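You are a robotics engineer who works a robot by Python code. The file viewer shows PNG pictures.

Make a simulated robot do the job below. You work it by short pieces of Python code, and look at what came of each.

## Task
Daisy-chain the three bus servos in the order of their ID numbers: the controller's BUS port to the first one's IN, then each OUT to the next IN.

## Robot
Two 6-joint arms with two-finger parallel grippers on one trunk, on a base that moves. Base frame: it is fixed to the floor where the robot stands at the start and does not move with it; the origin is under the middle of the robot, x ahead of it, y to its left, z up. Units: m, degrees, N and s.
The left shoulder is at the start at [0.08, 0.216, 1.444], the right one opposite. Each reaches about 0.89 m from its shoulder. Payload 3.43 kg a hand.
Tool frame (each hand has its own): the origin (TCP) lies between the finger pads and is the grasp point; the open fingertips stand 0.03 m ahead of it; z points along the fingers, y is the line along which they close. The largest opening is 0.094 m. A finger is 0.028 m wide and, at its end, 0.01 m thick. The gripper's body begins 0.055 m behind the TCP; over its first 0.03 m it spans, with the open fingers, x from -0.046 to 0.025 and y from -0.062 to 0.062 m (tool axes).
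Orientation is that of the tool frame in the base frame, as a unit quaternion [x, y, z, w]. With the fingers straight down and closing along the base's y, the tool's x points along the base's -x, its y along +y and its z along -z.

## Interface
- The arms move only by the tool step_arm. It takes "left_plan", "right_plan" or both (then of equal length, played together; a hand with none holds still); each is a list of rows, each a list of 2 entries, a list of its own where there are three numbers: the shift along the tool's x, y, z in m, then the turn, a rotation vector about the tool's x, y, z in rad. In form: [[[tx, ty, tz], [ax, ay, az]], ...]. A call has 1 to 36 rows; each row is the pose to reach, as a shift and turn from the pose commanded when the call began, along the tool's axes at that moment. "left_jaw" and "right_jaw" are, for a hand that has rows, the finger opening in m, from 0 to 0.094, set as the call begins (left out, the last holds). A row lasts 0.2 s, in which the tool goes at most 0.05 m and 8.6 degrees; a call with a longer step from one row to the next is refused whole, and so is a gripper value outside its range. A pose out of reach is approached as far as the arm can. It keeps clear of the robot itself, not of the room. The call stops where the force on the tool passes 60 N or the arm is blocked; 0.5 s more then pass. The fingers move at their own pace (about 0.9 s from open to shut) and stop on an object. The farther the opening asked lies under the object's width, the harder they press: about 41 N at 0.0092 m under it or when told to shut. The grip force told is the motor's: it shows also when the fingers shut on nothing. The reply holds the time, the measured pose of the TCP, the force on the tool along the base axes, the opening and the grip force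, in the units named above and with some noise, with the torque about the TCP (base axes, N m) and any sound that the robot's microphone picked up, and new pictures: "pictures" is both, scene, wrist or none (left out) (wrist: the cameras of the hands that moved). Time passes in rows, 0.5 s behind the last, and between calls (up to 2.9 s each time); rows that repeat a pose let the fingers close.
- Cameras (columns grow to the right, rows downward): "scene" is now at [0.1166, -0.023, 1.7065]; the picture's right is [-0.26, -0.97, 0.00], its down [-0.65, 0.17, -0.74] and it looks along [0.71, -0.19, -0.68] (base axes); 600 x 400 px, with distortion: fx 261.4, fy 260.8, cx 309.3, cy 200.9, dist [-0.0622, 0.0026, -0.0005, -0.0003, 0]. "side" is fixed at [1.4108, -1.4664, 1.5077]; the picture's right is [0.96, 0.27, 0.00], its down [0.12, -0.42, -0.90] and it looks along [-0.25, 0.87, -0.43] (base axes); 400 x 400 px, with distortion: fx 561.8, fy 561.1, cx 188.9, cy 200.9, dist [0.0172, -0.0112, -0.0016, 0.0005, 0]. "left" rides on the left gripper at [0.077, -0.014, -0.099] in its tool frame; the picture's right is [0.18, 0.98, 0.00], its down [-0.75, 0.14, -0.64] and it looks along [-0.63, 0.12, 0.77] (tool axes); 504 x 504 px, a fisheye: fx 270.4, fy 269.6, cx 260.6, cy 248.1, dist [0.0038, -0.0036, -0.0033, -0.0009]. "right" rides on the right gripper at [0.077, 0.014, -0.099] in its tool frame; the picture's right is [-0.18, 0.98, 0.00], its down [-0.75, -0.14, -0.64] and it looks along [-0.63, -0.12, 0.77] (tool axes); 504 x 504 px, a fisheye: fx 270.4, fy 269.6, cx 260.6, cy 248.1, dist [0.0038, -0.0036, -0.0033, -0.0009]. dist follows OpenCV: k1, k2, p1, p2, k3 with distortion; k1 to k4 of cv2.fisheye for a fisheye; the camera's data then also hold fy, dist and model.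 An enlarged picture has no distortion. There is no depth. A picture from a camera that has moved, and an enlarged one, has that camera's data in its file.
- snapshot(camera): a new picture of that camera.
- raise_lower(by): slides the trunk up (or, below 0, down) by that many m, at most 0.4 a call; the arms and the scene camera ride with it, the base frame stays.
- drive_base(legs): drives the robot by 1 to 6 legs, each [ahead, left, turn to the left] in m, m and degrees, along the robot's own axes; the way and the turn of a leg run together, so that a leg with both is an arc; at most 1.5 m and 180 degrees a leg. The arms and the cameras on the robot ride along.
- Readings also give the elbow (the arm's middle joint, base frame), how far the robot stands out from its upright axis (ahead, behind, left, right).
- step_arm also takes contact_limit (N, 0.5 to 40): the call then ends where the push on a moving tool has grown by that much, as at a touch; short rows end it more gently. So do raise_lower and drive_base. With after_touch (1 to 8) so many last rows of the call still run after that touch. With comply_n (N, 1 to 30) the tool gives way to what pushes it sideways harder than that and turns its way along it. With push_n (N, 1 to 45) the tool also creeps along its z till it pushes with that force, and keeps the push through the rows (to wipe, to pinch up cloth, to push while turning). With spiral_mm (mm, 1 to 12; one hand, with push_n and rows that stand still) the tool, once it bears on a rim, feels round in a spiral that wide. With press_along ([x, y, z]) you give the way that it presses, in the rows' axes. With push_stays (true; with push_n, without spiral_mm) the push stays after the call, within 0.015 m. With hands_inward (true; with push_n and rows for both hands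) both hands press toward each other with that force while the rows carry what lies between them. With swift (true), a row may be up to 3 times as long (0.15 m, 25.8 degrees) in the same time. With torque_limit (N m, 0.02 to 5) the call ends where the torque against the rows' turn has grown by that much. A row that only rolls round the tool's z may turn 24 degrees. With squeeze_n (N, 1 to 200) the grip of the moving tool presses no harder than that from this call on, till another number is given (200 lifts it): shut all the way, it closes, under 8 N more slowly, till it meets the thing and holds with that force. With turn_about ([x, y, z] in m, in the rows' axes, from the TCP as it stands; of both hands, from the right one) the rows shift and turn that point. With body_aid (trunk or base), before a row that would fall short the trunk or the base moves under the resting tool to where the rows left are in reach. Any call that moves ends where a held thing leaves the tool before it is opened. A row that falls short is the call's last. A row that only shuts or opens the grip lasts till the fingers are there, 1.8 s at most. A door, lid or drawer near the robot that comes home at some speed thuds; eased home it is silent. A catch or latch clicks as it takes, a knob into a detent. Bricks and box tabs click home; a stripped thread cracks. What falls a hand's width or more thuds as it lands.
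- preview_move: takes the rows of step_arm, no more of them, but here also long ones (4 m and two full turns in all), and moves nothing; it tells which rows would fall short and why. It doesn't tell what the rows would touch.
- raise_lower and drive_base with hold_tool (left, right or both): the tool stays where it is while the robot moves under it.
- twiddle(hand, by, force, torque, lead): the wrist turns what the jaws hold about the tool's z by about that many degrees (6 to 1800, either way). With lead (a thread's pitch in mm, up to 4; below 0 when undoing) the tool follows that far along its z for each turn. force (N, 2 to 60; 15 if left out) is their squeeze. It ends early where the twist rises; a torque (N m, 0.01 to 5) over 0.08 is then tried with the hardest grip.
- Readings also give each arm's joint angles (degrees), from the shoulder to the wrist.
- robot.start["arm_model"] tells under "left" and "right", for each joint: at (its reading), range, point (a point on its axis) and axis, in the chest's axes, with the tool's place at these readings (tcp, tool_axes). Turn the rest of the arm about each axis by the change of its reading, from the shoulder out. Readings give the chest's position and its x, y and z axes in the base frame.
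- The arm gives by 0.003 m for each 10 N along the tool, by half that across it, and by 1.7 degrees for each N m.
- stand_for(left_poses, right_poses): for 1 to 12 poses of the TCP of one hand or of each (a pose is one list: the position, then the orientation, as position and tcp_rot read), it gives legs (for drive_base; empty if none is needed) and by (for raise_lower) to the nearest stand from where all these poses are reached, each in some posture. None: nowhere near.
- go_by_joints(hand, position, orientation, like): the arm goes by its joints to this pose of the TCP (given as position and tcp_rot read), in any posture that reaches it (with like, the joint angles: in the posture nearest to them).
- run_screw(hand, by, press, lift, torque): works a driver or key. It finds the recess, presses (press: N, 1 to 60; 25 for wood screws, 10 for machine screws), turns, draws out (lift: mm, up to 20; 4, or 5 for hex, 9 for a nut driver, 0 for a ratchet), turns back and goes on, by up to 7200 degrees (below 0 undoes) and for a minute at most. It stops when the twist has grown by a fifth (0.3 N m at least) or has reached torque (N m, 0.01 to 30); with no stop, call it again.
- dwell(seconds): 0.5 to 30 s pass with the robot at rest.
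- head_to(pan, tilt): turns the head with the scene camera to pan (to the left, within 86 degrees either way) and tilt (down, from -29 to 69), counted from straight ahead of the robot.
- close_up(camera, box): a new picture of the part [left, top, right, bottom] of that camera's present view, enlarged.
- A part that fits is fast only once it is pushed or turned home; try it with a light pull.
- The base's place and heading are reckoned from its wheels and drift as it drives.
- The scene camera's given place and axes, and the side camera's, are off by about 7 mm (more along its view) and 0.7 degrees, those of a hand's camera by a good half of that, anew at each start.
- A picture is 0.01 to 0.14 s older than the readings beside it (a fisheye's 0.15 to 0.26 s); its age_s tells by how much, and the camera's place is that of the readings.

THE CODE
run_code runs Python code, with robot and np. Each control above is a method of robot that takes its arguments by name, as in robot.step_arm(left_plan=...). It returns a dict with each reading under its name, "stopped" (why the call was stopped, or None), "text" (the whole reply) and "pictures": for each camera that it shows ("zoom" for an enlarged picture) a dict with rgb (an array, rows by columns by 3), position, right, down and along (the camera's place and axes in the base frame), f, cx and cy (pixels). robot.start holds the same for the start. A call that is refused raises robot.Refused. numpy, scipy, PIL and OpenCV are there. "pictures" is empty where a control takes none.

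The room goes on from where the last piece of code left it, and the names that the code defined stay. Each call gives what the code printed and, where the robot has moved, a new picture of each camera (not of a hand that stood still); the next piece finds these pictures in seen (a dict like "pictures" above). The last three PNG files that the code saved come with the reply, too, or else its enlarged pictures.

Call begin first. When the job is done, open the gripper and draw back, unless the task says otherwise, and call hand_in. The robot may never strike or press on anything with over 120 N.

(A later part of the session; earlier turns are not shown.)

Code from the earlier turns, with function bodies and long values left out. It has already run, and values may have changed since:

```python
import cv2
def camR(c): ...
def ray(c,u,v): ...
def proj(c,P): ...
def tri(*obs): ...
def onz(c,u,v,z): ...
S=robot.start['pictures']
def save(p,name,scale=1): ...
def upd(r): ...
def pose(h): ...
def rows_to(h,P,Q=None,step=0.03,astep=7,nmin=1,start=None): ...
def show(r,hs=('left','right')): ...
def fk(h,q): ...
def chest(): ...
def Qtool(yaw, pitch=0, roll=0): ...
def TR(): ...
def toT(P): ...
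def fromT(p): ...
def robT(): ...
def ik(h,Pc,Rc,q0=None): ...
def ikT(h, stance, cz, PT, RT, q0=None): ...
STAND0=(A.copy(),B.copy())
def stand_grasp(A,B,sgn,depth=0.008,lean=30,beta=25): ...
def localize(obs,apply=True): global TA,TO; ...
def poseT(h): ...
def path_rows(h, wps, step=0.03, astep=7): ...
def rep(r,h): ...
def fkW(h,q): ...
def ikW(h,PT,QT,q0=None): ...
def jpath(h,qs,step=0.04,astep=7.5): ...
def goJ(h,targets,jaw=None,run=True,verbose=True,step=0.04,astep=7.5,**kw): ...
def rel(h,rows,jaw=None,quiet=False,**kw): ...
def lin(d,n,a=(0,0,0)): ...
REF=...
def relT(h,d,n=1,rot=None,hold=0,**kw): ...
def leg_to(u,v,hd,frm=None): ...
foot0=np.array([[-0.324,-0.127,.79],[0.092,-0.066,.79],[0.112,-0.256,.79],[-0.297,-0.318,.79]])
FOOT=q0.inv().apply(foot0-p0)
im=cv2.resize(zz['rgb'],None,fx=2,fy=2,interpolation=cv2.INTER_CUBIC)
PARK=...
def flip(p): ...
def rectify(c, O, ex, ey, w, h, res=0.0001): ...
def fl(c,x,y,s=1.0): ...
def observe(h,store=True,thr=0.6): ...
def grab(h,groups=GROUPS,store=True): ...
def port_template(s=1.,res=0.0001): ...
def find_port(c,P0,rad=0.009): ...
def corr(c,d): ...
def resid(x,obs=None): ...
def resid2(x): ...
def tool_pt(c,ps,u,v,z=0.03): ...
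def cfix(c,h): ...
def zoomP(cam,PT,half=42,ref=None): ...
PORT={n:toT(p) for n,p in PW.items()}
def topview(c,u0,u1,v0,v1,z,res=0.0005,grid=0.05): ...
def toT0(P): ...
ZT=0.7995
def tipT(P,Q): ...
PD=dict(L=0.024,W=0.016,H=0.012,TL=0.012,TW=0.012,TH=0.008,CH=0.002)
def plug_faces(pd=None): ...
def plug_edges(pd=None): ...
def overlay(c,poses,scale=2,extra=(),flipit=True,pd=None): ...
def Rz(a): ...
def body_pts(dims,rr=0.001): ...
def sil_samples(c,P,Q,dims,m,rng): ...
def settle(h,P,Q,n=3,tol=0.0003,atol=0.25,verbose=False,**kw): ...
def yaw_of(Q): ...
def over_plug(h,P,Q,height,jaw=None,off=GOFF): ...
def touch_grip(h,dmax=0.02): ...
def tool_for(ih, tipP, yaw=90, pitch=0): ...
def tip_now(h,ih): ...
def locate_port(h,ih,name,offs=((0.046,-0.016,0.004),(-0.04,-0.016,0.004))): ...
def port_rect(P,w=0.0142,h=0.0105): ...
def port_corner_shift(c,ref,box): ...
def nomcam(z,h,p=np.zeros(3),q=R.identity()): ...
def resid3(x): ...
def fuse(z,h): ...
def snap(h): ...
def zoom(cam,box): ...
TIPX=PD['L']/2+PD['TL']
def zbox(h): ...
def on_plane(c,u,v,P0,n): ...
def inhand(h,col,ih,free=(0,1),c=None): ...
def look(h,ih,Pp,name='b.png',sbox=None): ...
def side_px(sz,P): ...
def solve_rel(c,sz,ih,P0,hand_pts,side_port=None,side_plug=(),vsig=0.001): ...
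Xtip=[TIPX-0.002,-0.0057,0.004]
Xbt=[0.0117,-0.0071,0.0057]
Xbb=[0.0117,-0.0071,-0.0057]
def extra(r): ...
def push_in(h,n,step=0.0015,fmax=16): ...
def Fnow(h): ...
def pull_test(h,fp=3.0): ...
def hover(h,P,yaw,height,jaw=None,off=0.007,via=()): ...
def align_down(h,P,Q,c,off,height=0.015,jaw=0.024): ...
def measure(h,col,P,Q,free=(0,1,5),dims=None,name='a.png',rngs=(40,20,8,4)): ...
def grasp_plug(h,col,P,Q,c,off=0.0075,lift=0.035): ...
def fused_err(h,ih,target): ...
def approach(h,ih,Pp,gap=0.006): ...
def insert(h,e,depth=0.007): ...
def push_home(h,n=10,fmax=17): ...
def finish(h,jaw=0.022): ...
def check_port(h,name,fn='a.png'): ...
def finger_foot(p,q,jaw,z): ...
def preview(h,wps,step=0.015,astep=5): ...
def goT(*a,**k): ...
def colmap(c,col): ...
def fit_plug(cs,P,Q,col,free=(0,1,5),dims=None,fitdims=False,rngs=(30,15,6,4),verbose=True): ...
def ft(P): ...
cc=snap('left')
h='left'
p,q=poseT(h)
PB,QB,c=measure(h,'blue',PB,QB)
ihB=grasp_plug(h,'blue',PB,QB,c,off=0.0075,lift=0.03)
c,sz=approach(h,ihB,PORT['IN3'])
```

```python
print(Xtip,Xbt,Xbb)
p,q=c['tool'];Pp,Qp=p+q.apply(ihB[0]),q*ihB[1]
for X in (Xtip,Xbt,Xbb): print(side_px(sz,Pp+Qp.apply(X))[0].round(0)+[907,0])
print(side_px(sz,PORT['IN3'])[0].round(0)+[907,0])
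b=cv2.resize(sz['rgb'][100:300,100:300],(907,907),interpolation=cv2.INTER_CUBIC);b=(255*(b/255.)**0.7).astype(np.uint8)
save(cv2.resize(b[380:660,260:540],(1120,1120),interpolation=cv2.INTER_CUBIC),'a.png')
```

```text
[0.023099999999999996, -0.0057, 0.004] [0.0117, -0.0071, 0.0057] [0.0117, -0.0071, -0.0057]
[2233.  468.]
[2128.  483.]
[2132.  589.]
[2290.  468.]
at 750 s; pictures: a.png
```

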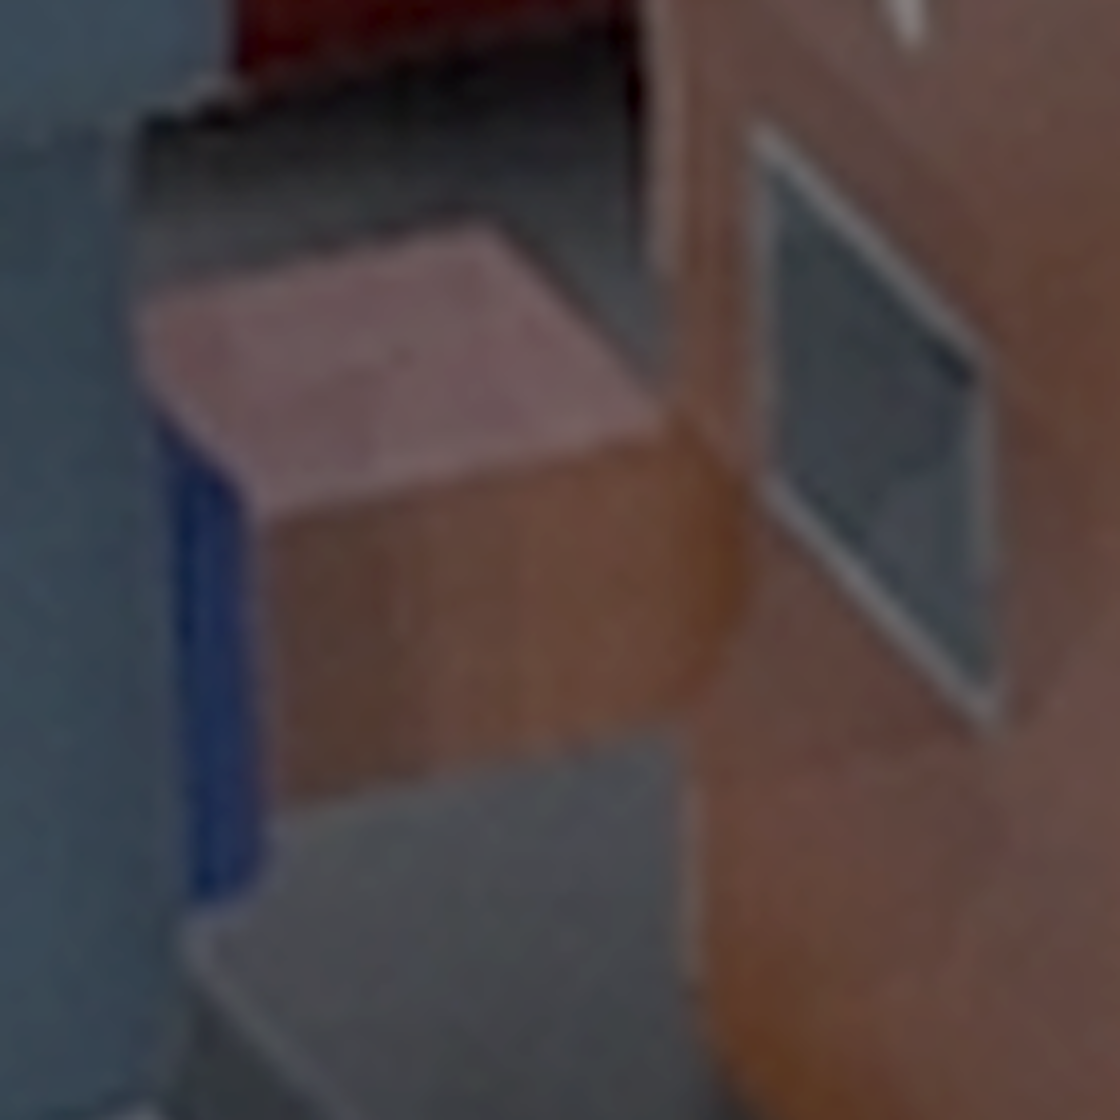

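```python
P,e=solve_rel(c,sz,ihB,PORT['IN3'],[((-1,1),(458,232))],np.array([1385.9,486.3]),[(Xtip,np.array([1335.7,486.3])),(Xbt,np.array([1228,503.7])),(Xbb,np.array([1232.5,600]))])
if abs(e[0])<0.003 and abs(e[2])<0.003:
    r=insert(h,e)
    c,sz=look(h,ihB,P)
```

```text
port [ 91.49 -14.35 832.38] tip-port [-1.47 -5.16 -0.01] res [ 0.1  0.1  0.1  0.2 -0.5 -0.6  0.2 -1.   0.2  1.3 -0.8  0.   0. ]
left T [ 0.0921 -0.048   0.8556] F [ 0.3  0.7 -0.4] M [0.   0.01 0.01] open 0.0137 40.8 J [-18.3, 23.6, 0.0, 66.8, -0.2, -90.3, 18.2] []
STOPPED stopped in row 6 (left hand): the force on the tool changed by as much as was asked; the commanded pose now lies on the row's line, as far along as the tool got
left T [ 0.092  -0.044   0.8549] F [-1.   0.6  0.3] M [ 0.05 -0.02  0.  ] open 0.0137 41.0 J [-18.1, 24.1, 0.0, 66.2, -0.2, -90.1, 18.1] []
["stopped in row 6 (left hand): the force on the tool changed by as much as was asked; the commanded pose now lies on the row's line, as far along as the tool got"]
tip-port [ 0.65  1.51 -0.54] plug ypr [90.01 -0.18  0.12]
at 753 s; pictures: scene, left, side, b.png
```

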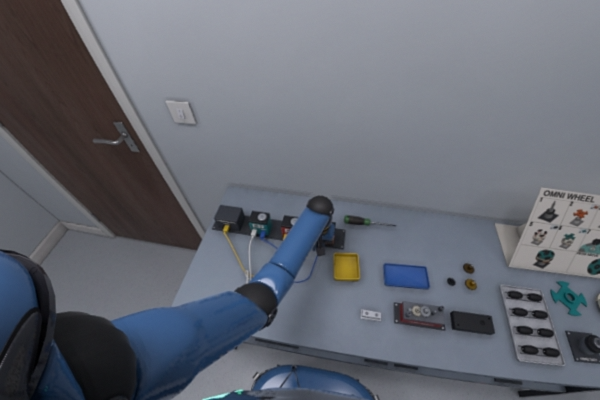

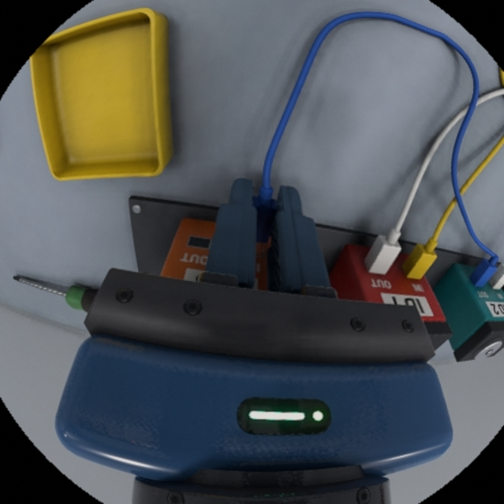

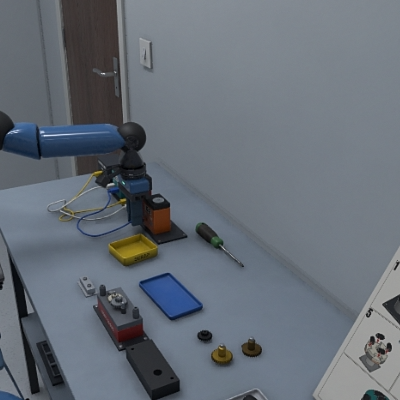

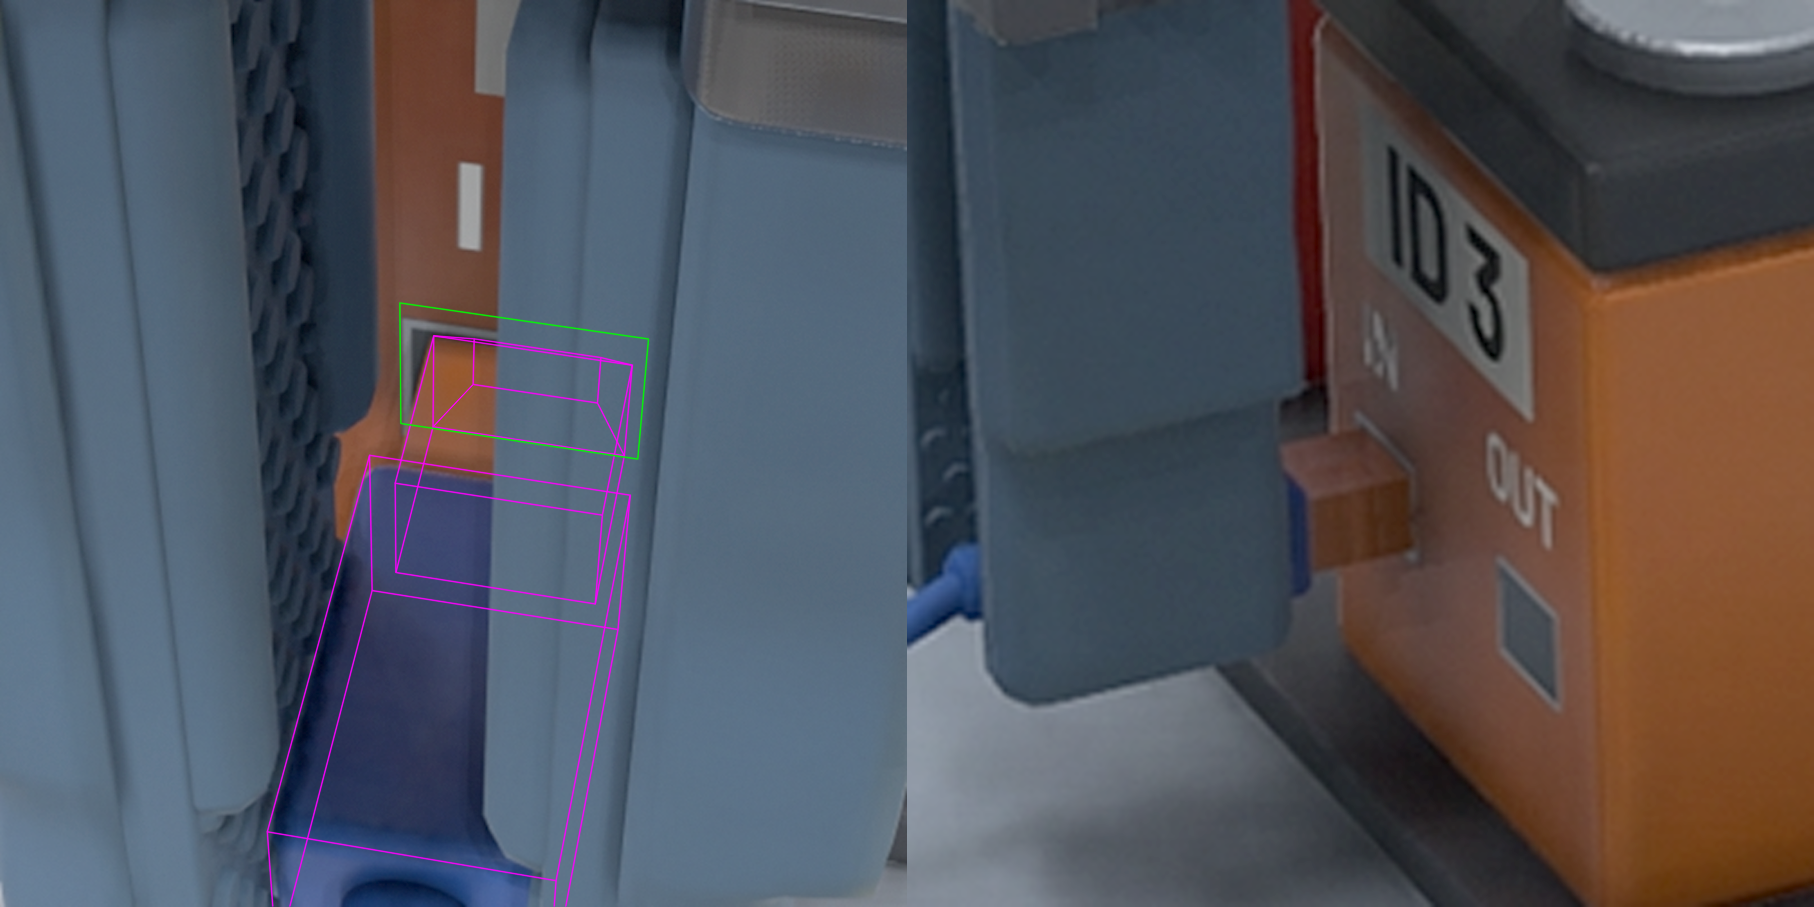

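```python
ok=push_home('left',n=15)
check_port('left','IN3')
```

```text
[ 91.8 -43.4 854.9] F [-0.9 -1.7  1.6] M [-0.01  0.02 -0.02] []
[ 91.7 -43.8 855.9] F [-2.4 -1.8 -1.4] M [-0.1   0.03  0.03] []
[ 91.4 -41.7 856.5] F [-1.4 -2.6  1.1] M [-0.08  0.01  0.05] []
[ 92.9 -41.3 856.3] F [-1.2 -3.2  0.2] M [-0.07  0.01  0.04] []
[ 92.8 -40.7 856.4] F [ 1.  -4.   0.3] M [-0.08  0.03 -0.02] []
[ 92.  -37.8 856. ] F [ 1.6 -6.9  0.8] M [-0.18  0.   -0.01] []
[ 92.  -37.1 856.1] F [-0.3 -8.3  2.6] M [-0.2   0.02  0.04] []
[ 91.  -38.3 855.5] F [ -0.7 -10.    1.6] M [-0.18  0.02 -0.01] []
[ 91.  -37.8 855.6] F [ -0.3 -11.    0.9] M [-0.24  0.02  0.  ] []
[ 92.  -32.6 856.3] F [ 0.1 -7.4 -0.8] M [-0.21 -0.01  0.02] ['heard: snap']
[ 92.1 -32.4 856.3] F [ 0.3 -8.6 -0.2] M [-0.22 -0.03 -0.01] []
[ 92.1 -32.3 856.4] F [ -2.3 -12.9   1.6] M [-0.29  0.02  0.  ] []
snap True
at 767 s; pictures: scene, left, side, a.png
```

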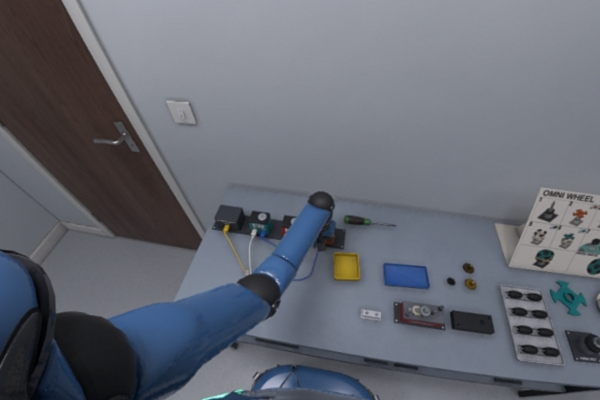

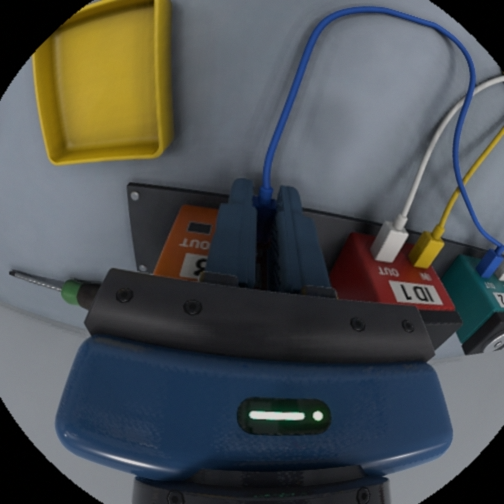

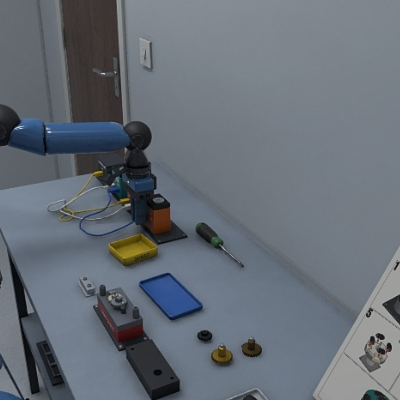

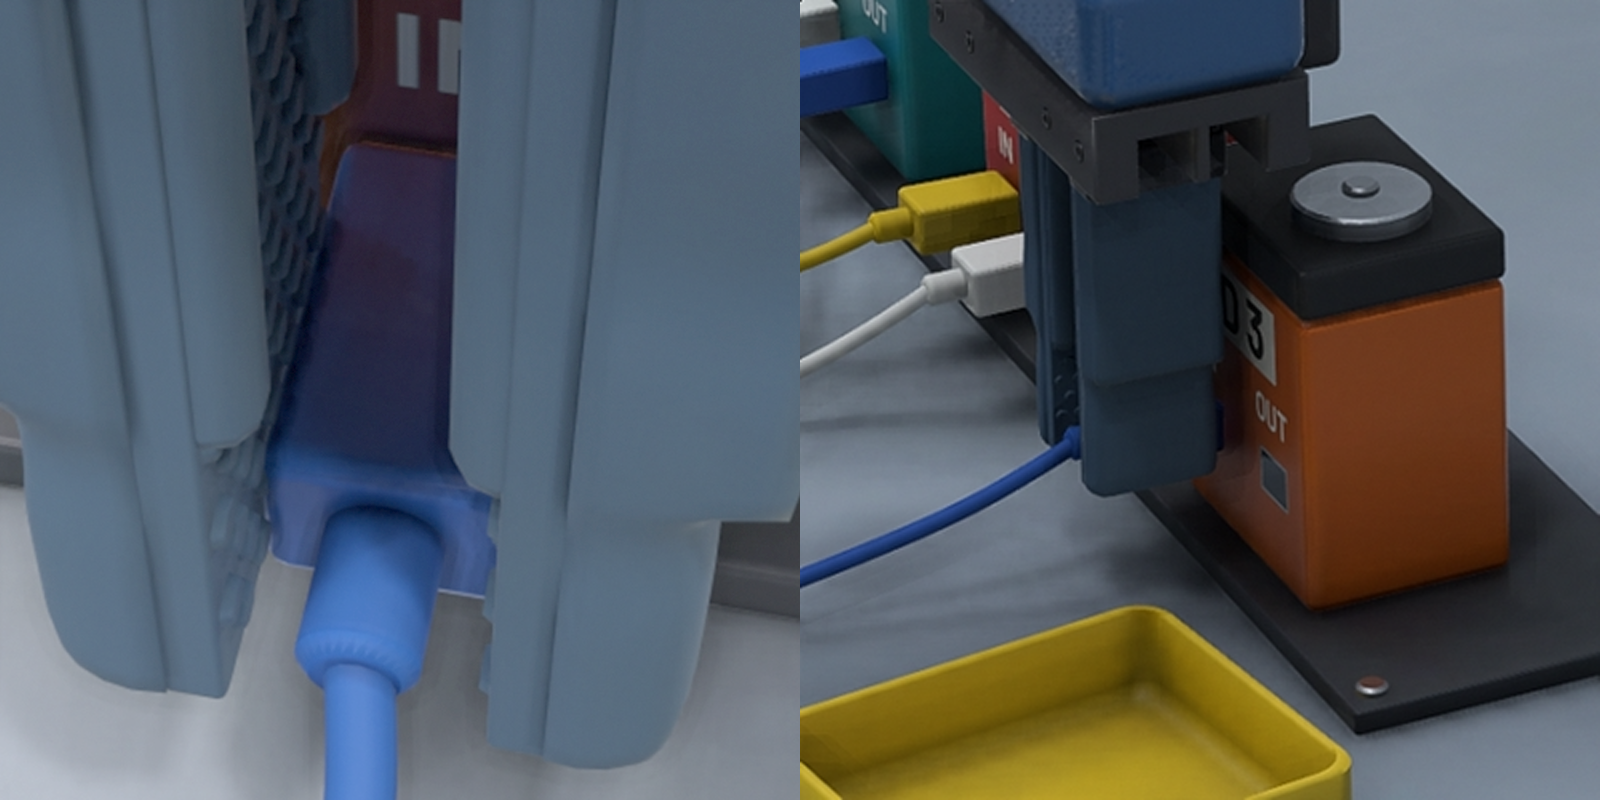

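```python
finish('left')
check_port('left','IN3')
r=goT('left',[tipT([0.06,-0.12,ZT+0.16],Qtool(90)),tipT([-0.08,-0.16,ZT+0.22],Qtool(90))]+[tipT([-0.08,-0.16,ZT+0.22],Qtool(90))],step=0.025)
upd(robot.dwell(seconds=0.5))
cc=snap('left')
im=topview(cc,-0.40,0.25,-0.38,0.05,ZT+0.002,res=0.0005)
def tp(P): return (int((P[0]+0.40)/0.0005),int((0.05-P[1])/0.0005))
print(foot0)
cv2.polylines(im,[np.array([tp(p) for p in foot0])],True,(255,0,255),1)
save(im,'b.png')
```

```text
relaxed [ 92.  -32.5 856.2] [ 0.5 -1.2 -2.5]
 pull [ 92.  -32.6 856.1] [ 0.6  2.3 -2.4] []
 pull [ 92.1 -32.7 856. ] [-0.7  4.8 -2.7] []
 rest [ 92.1 -32.5 856.1] [-2.4 -1.7 -1.1]
NOT RUN: left hand would fall short: row 4, 5, 6, 7, 8, 9, 10, 11, 12, 13 (row 4: joint 5 at its end (1 is at the shoulder); short by 0.005 m and 0.0 degrees; no clear posture reaches the last pose from here; it does with the base -0.2 m ahead and 0.0 to the left; it does with the tool turned by [30.0, 0.0, 0.0] degrees about the base axes; with body_aid the robot looks for a place from which the rows are in reach)
Traceback (most recent call last):
  File "code118", line 3, in <module>
    r=goT('left',[tipT([0.06,-0.12,ZT+0.16],Qtool(90)),tipT([-0.08,-0.16,ZT+0.22],Qtool(90))]+[tipT([-0.08,-0.16,ZT+0.22],Qtool(90))],step=0.025)
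  File "code81", line 8, in goT
    if r is None: raise RuntimeError('not run')
                  ^^^^^^^^^^^^^^^^^^^^^^^^^^^^^
RuntimeError: not run
at 775 s; pictures: scene, left, side, a.png
```

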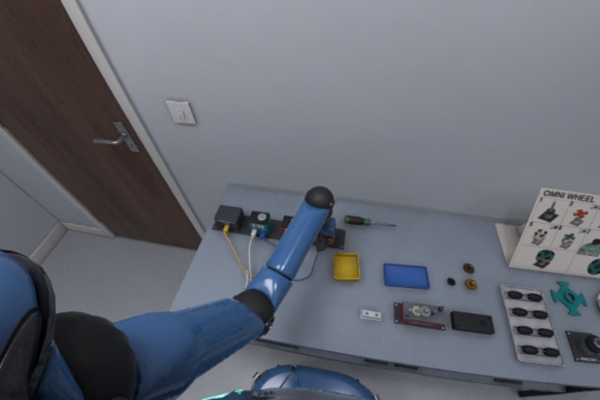

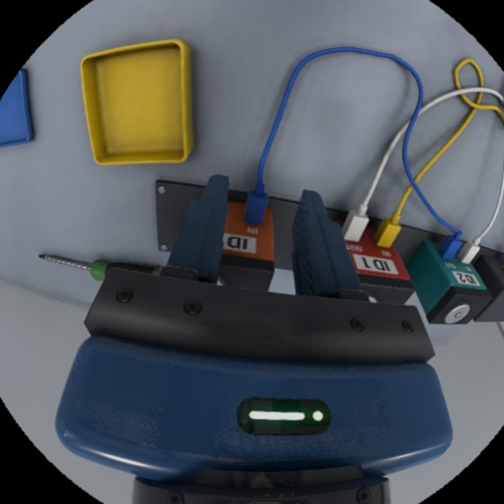

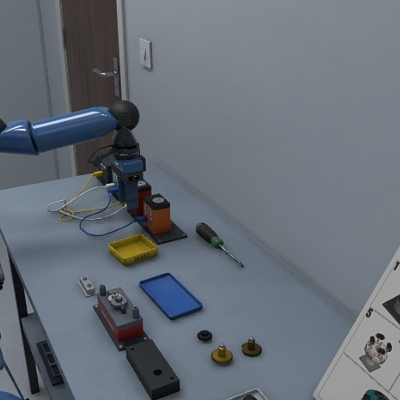

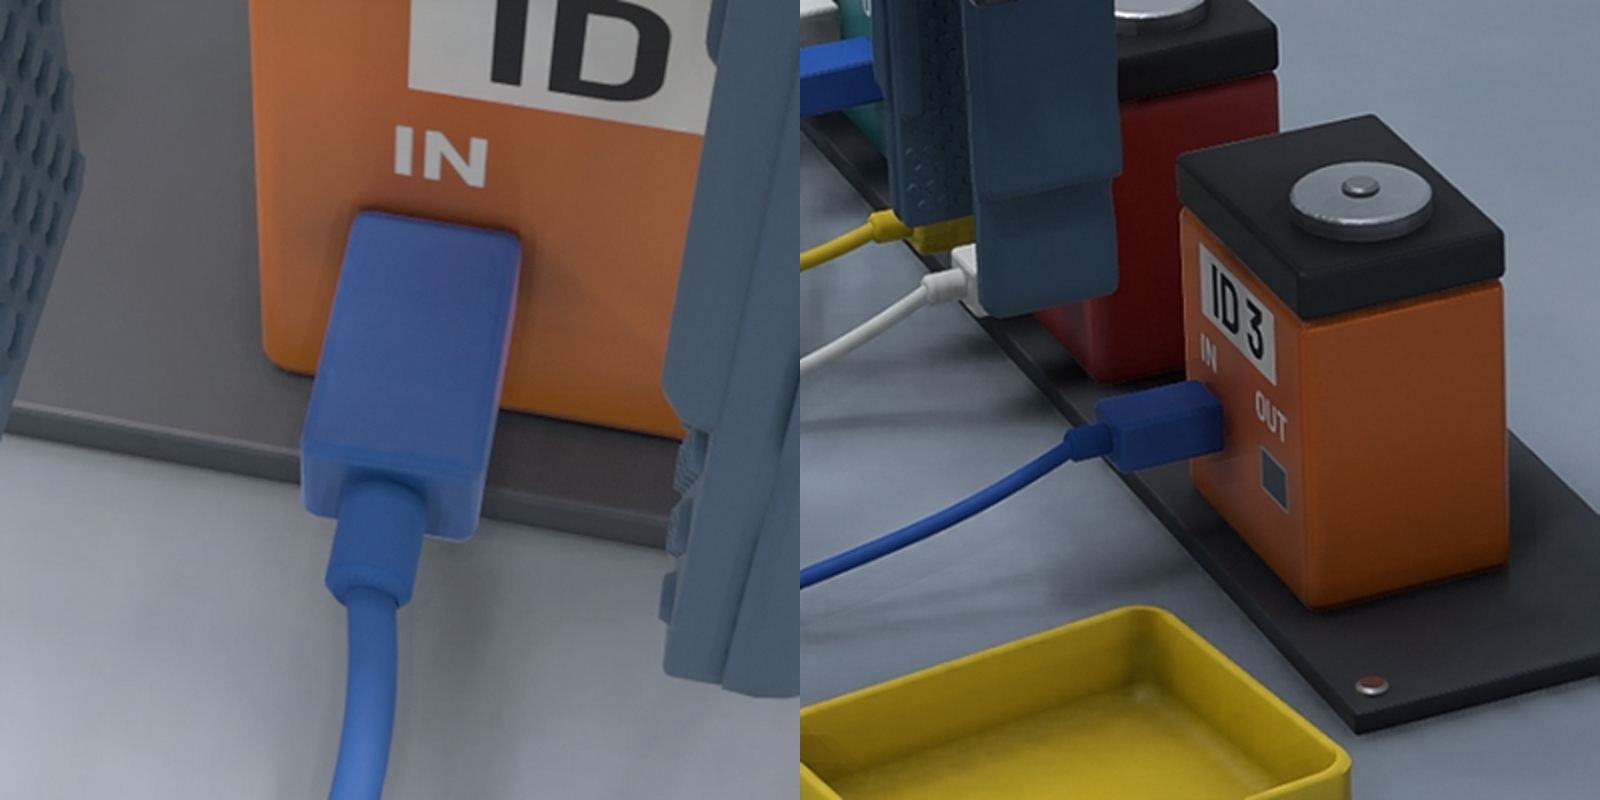

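```python
for pt in (20,-20):
    print(pt,Qtool(90,pt).apply([0,0,1]).round(2))
    print(preview('left',[tipT([0.06,-0.10,ZT+0.12],Qtool(90,pt/2)),tipT([-0.08,-0.12,ZT+0.17],Qtool(90,pt))],step=0.025))
```

```text
20 [ 0.    0.34 -0.94]
every row is in reach
-20 [-0.   -0.34 -0.94]
left hand would fall short: row 3, 4, 5, 6, 7, 8, 9 (row 3: joint 5 at its end (1 is at the shoulder); short by 0.011 m and 2.0 degrees; no clear posture reaches the last pose from here; it does with the tool turned by [21.0, -21.0, 0.0] degrees about the base axes; with body_aid the robot looks for a place from which the rows are in reach)
at 775 s; pictures: scene, side
```

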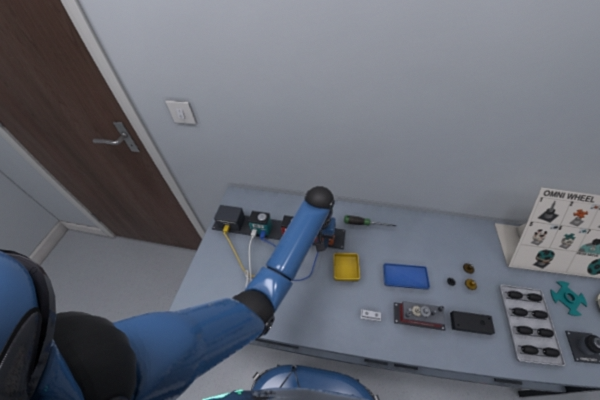

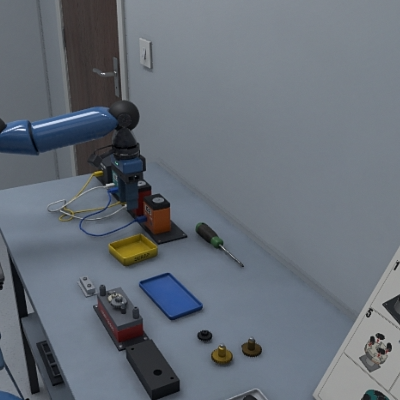

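```python
r=goT('left',[tipT([0.06,-0.10,ZT+0.12],Qtool(90,10)),tipT([-0.08,-0.12,ZT+0.17],Qtool(90,20))],step=0.025)
def tp(P): return (int((P[0]+0.42)/0.0005),int((0.07-P[1])/0.0005))
def tv(cam,fn='b.png'):
    upd(robot.dwell(seconds=0.5));cc=snap(cam)
    im=topview(cc,-0.42,0.28,-0.40,0.07,ZT+0.002,res=0.0005)
    cv2.polylines(im,[np.array([tp(np.array(p[:2])+[0,0.008]) for p in foot0])],True,(255,0,255),1)
    save(im,fn);return cc
print(foot0,STAND0)
cc=tv('left')
```

```text
left T [-0.0784 -0.1291  0.9977] F [ 1.  -0.  -0.3] M [ 0.01 -0.01  0.01] open 0.0398 0.1 J [2.8, -0.5, 0.0, 123.4, 0.8, -102.9, -2.6] []
[[-0.324 -0.127  0.79 ]
 [ 0.092 -0.066  0.79 ]
 [ 0.112 -0.256  0.79 ]
 [-0.297 -0.318  0.79 ]] (array([-0.3169, -0.1742,  1.0585]), array([ 0.1007, -0.1142,  1.0589]))
at 779 s; pictures: scene, left, side, b.png
```

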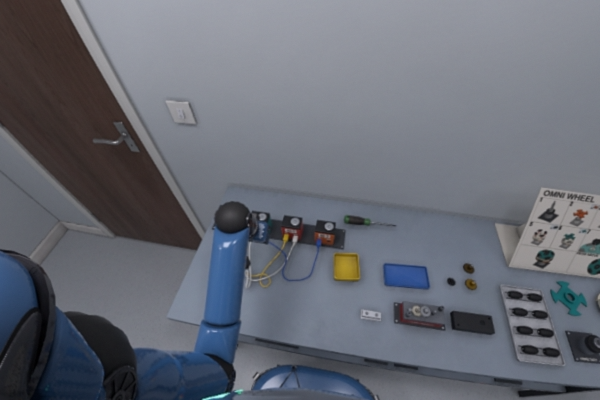

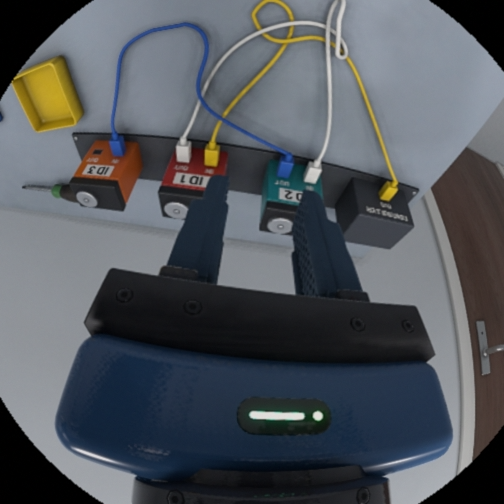

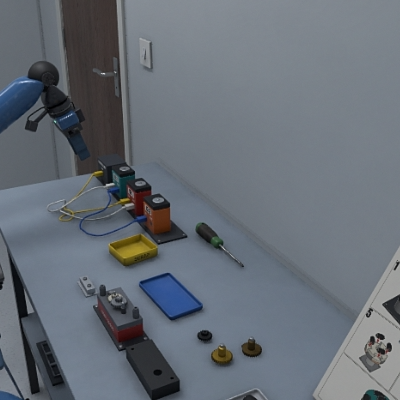

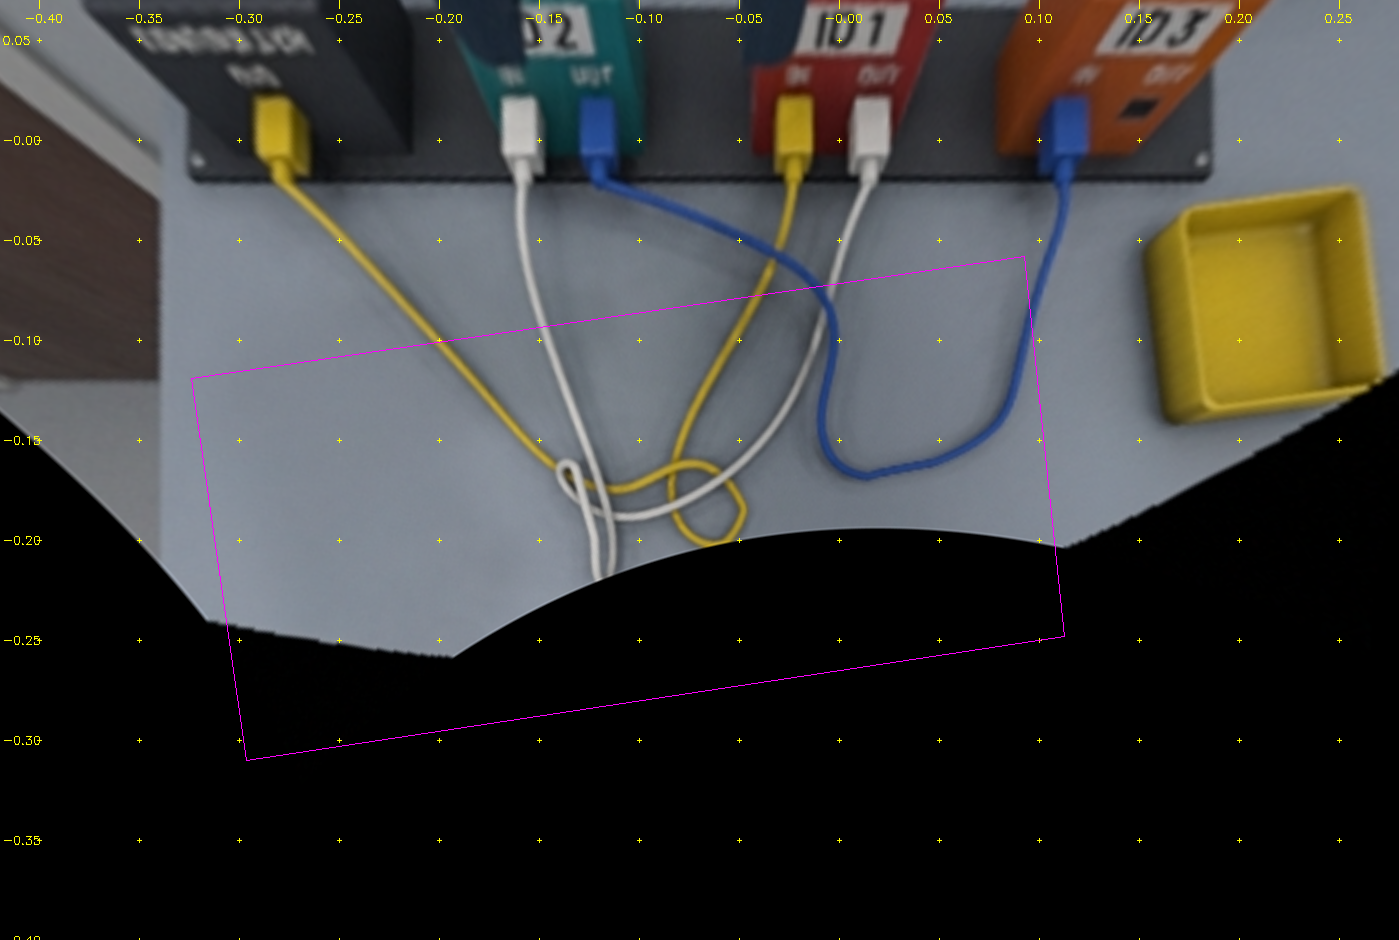

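```python
print(REF.keys(),PARK.keys())
a=cv2.resize(S['side']['rgb'],(800,800),interpolation=cv2.INTER_CUBIC);b=cv2.resize(REF['scene']['rgb'],(1200,800),interpolation=cv2.INTER_CUBIC)
save(np.hstack([a,b])[:,:1990],'a.png')
a=cv2.resize(PARK['scene']['rgb'],(1200,800),interpolation=cv2.INTER_CUBIC);b=cv2.resize(PARK['left']['rgb'],(790,800),interpolation=cv2.INTER_CUBIC)
save(np.hstack([a,b]),'b.png')
z=zoom('side',[35,160,175,270]);save(cv2.resize(z['rgb'],None,fx=3,fy=3,interpolation=cv2.INTER_CUBIC),'c.png')
print(FOOT)
```

```text
dict_keys(['left', 'scene', 'side', 'poseT', 'J', 'rob']) dict_keys(['poseT', 'J', 'rob', 'trunk', 'scene', 'left', 'preJ', 'preleft', 'preposeT', 'scene_far', 'rob_far', 'frame'])
[[-0.0696 -0.1679  0.2834]
 [ 0.2937 -0.1697  0.0716]
 [ 0.3355 -0.0042  0.1573]
 [-0.0214 -0.0007  0.3666]]
at 779 s; pictures: a.png, b.png, c.png
```

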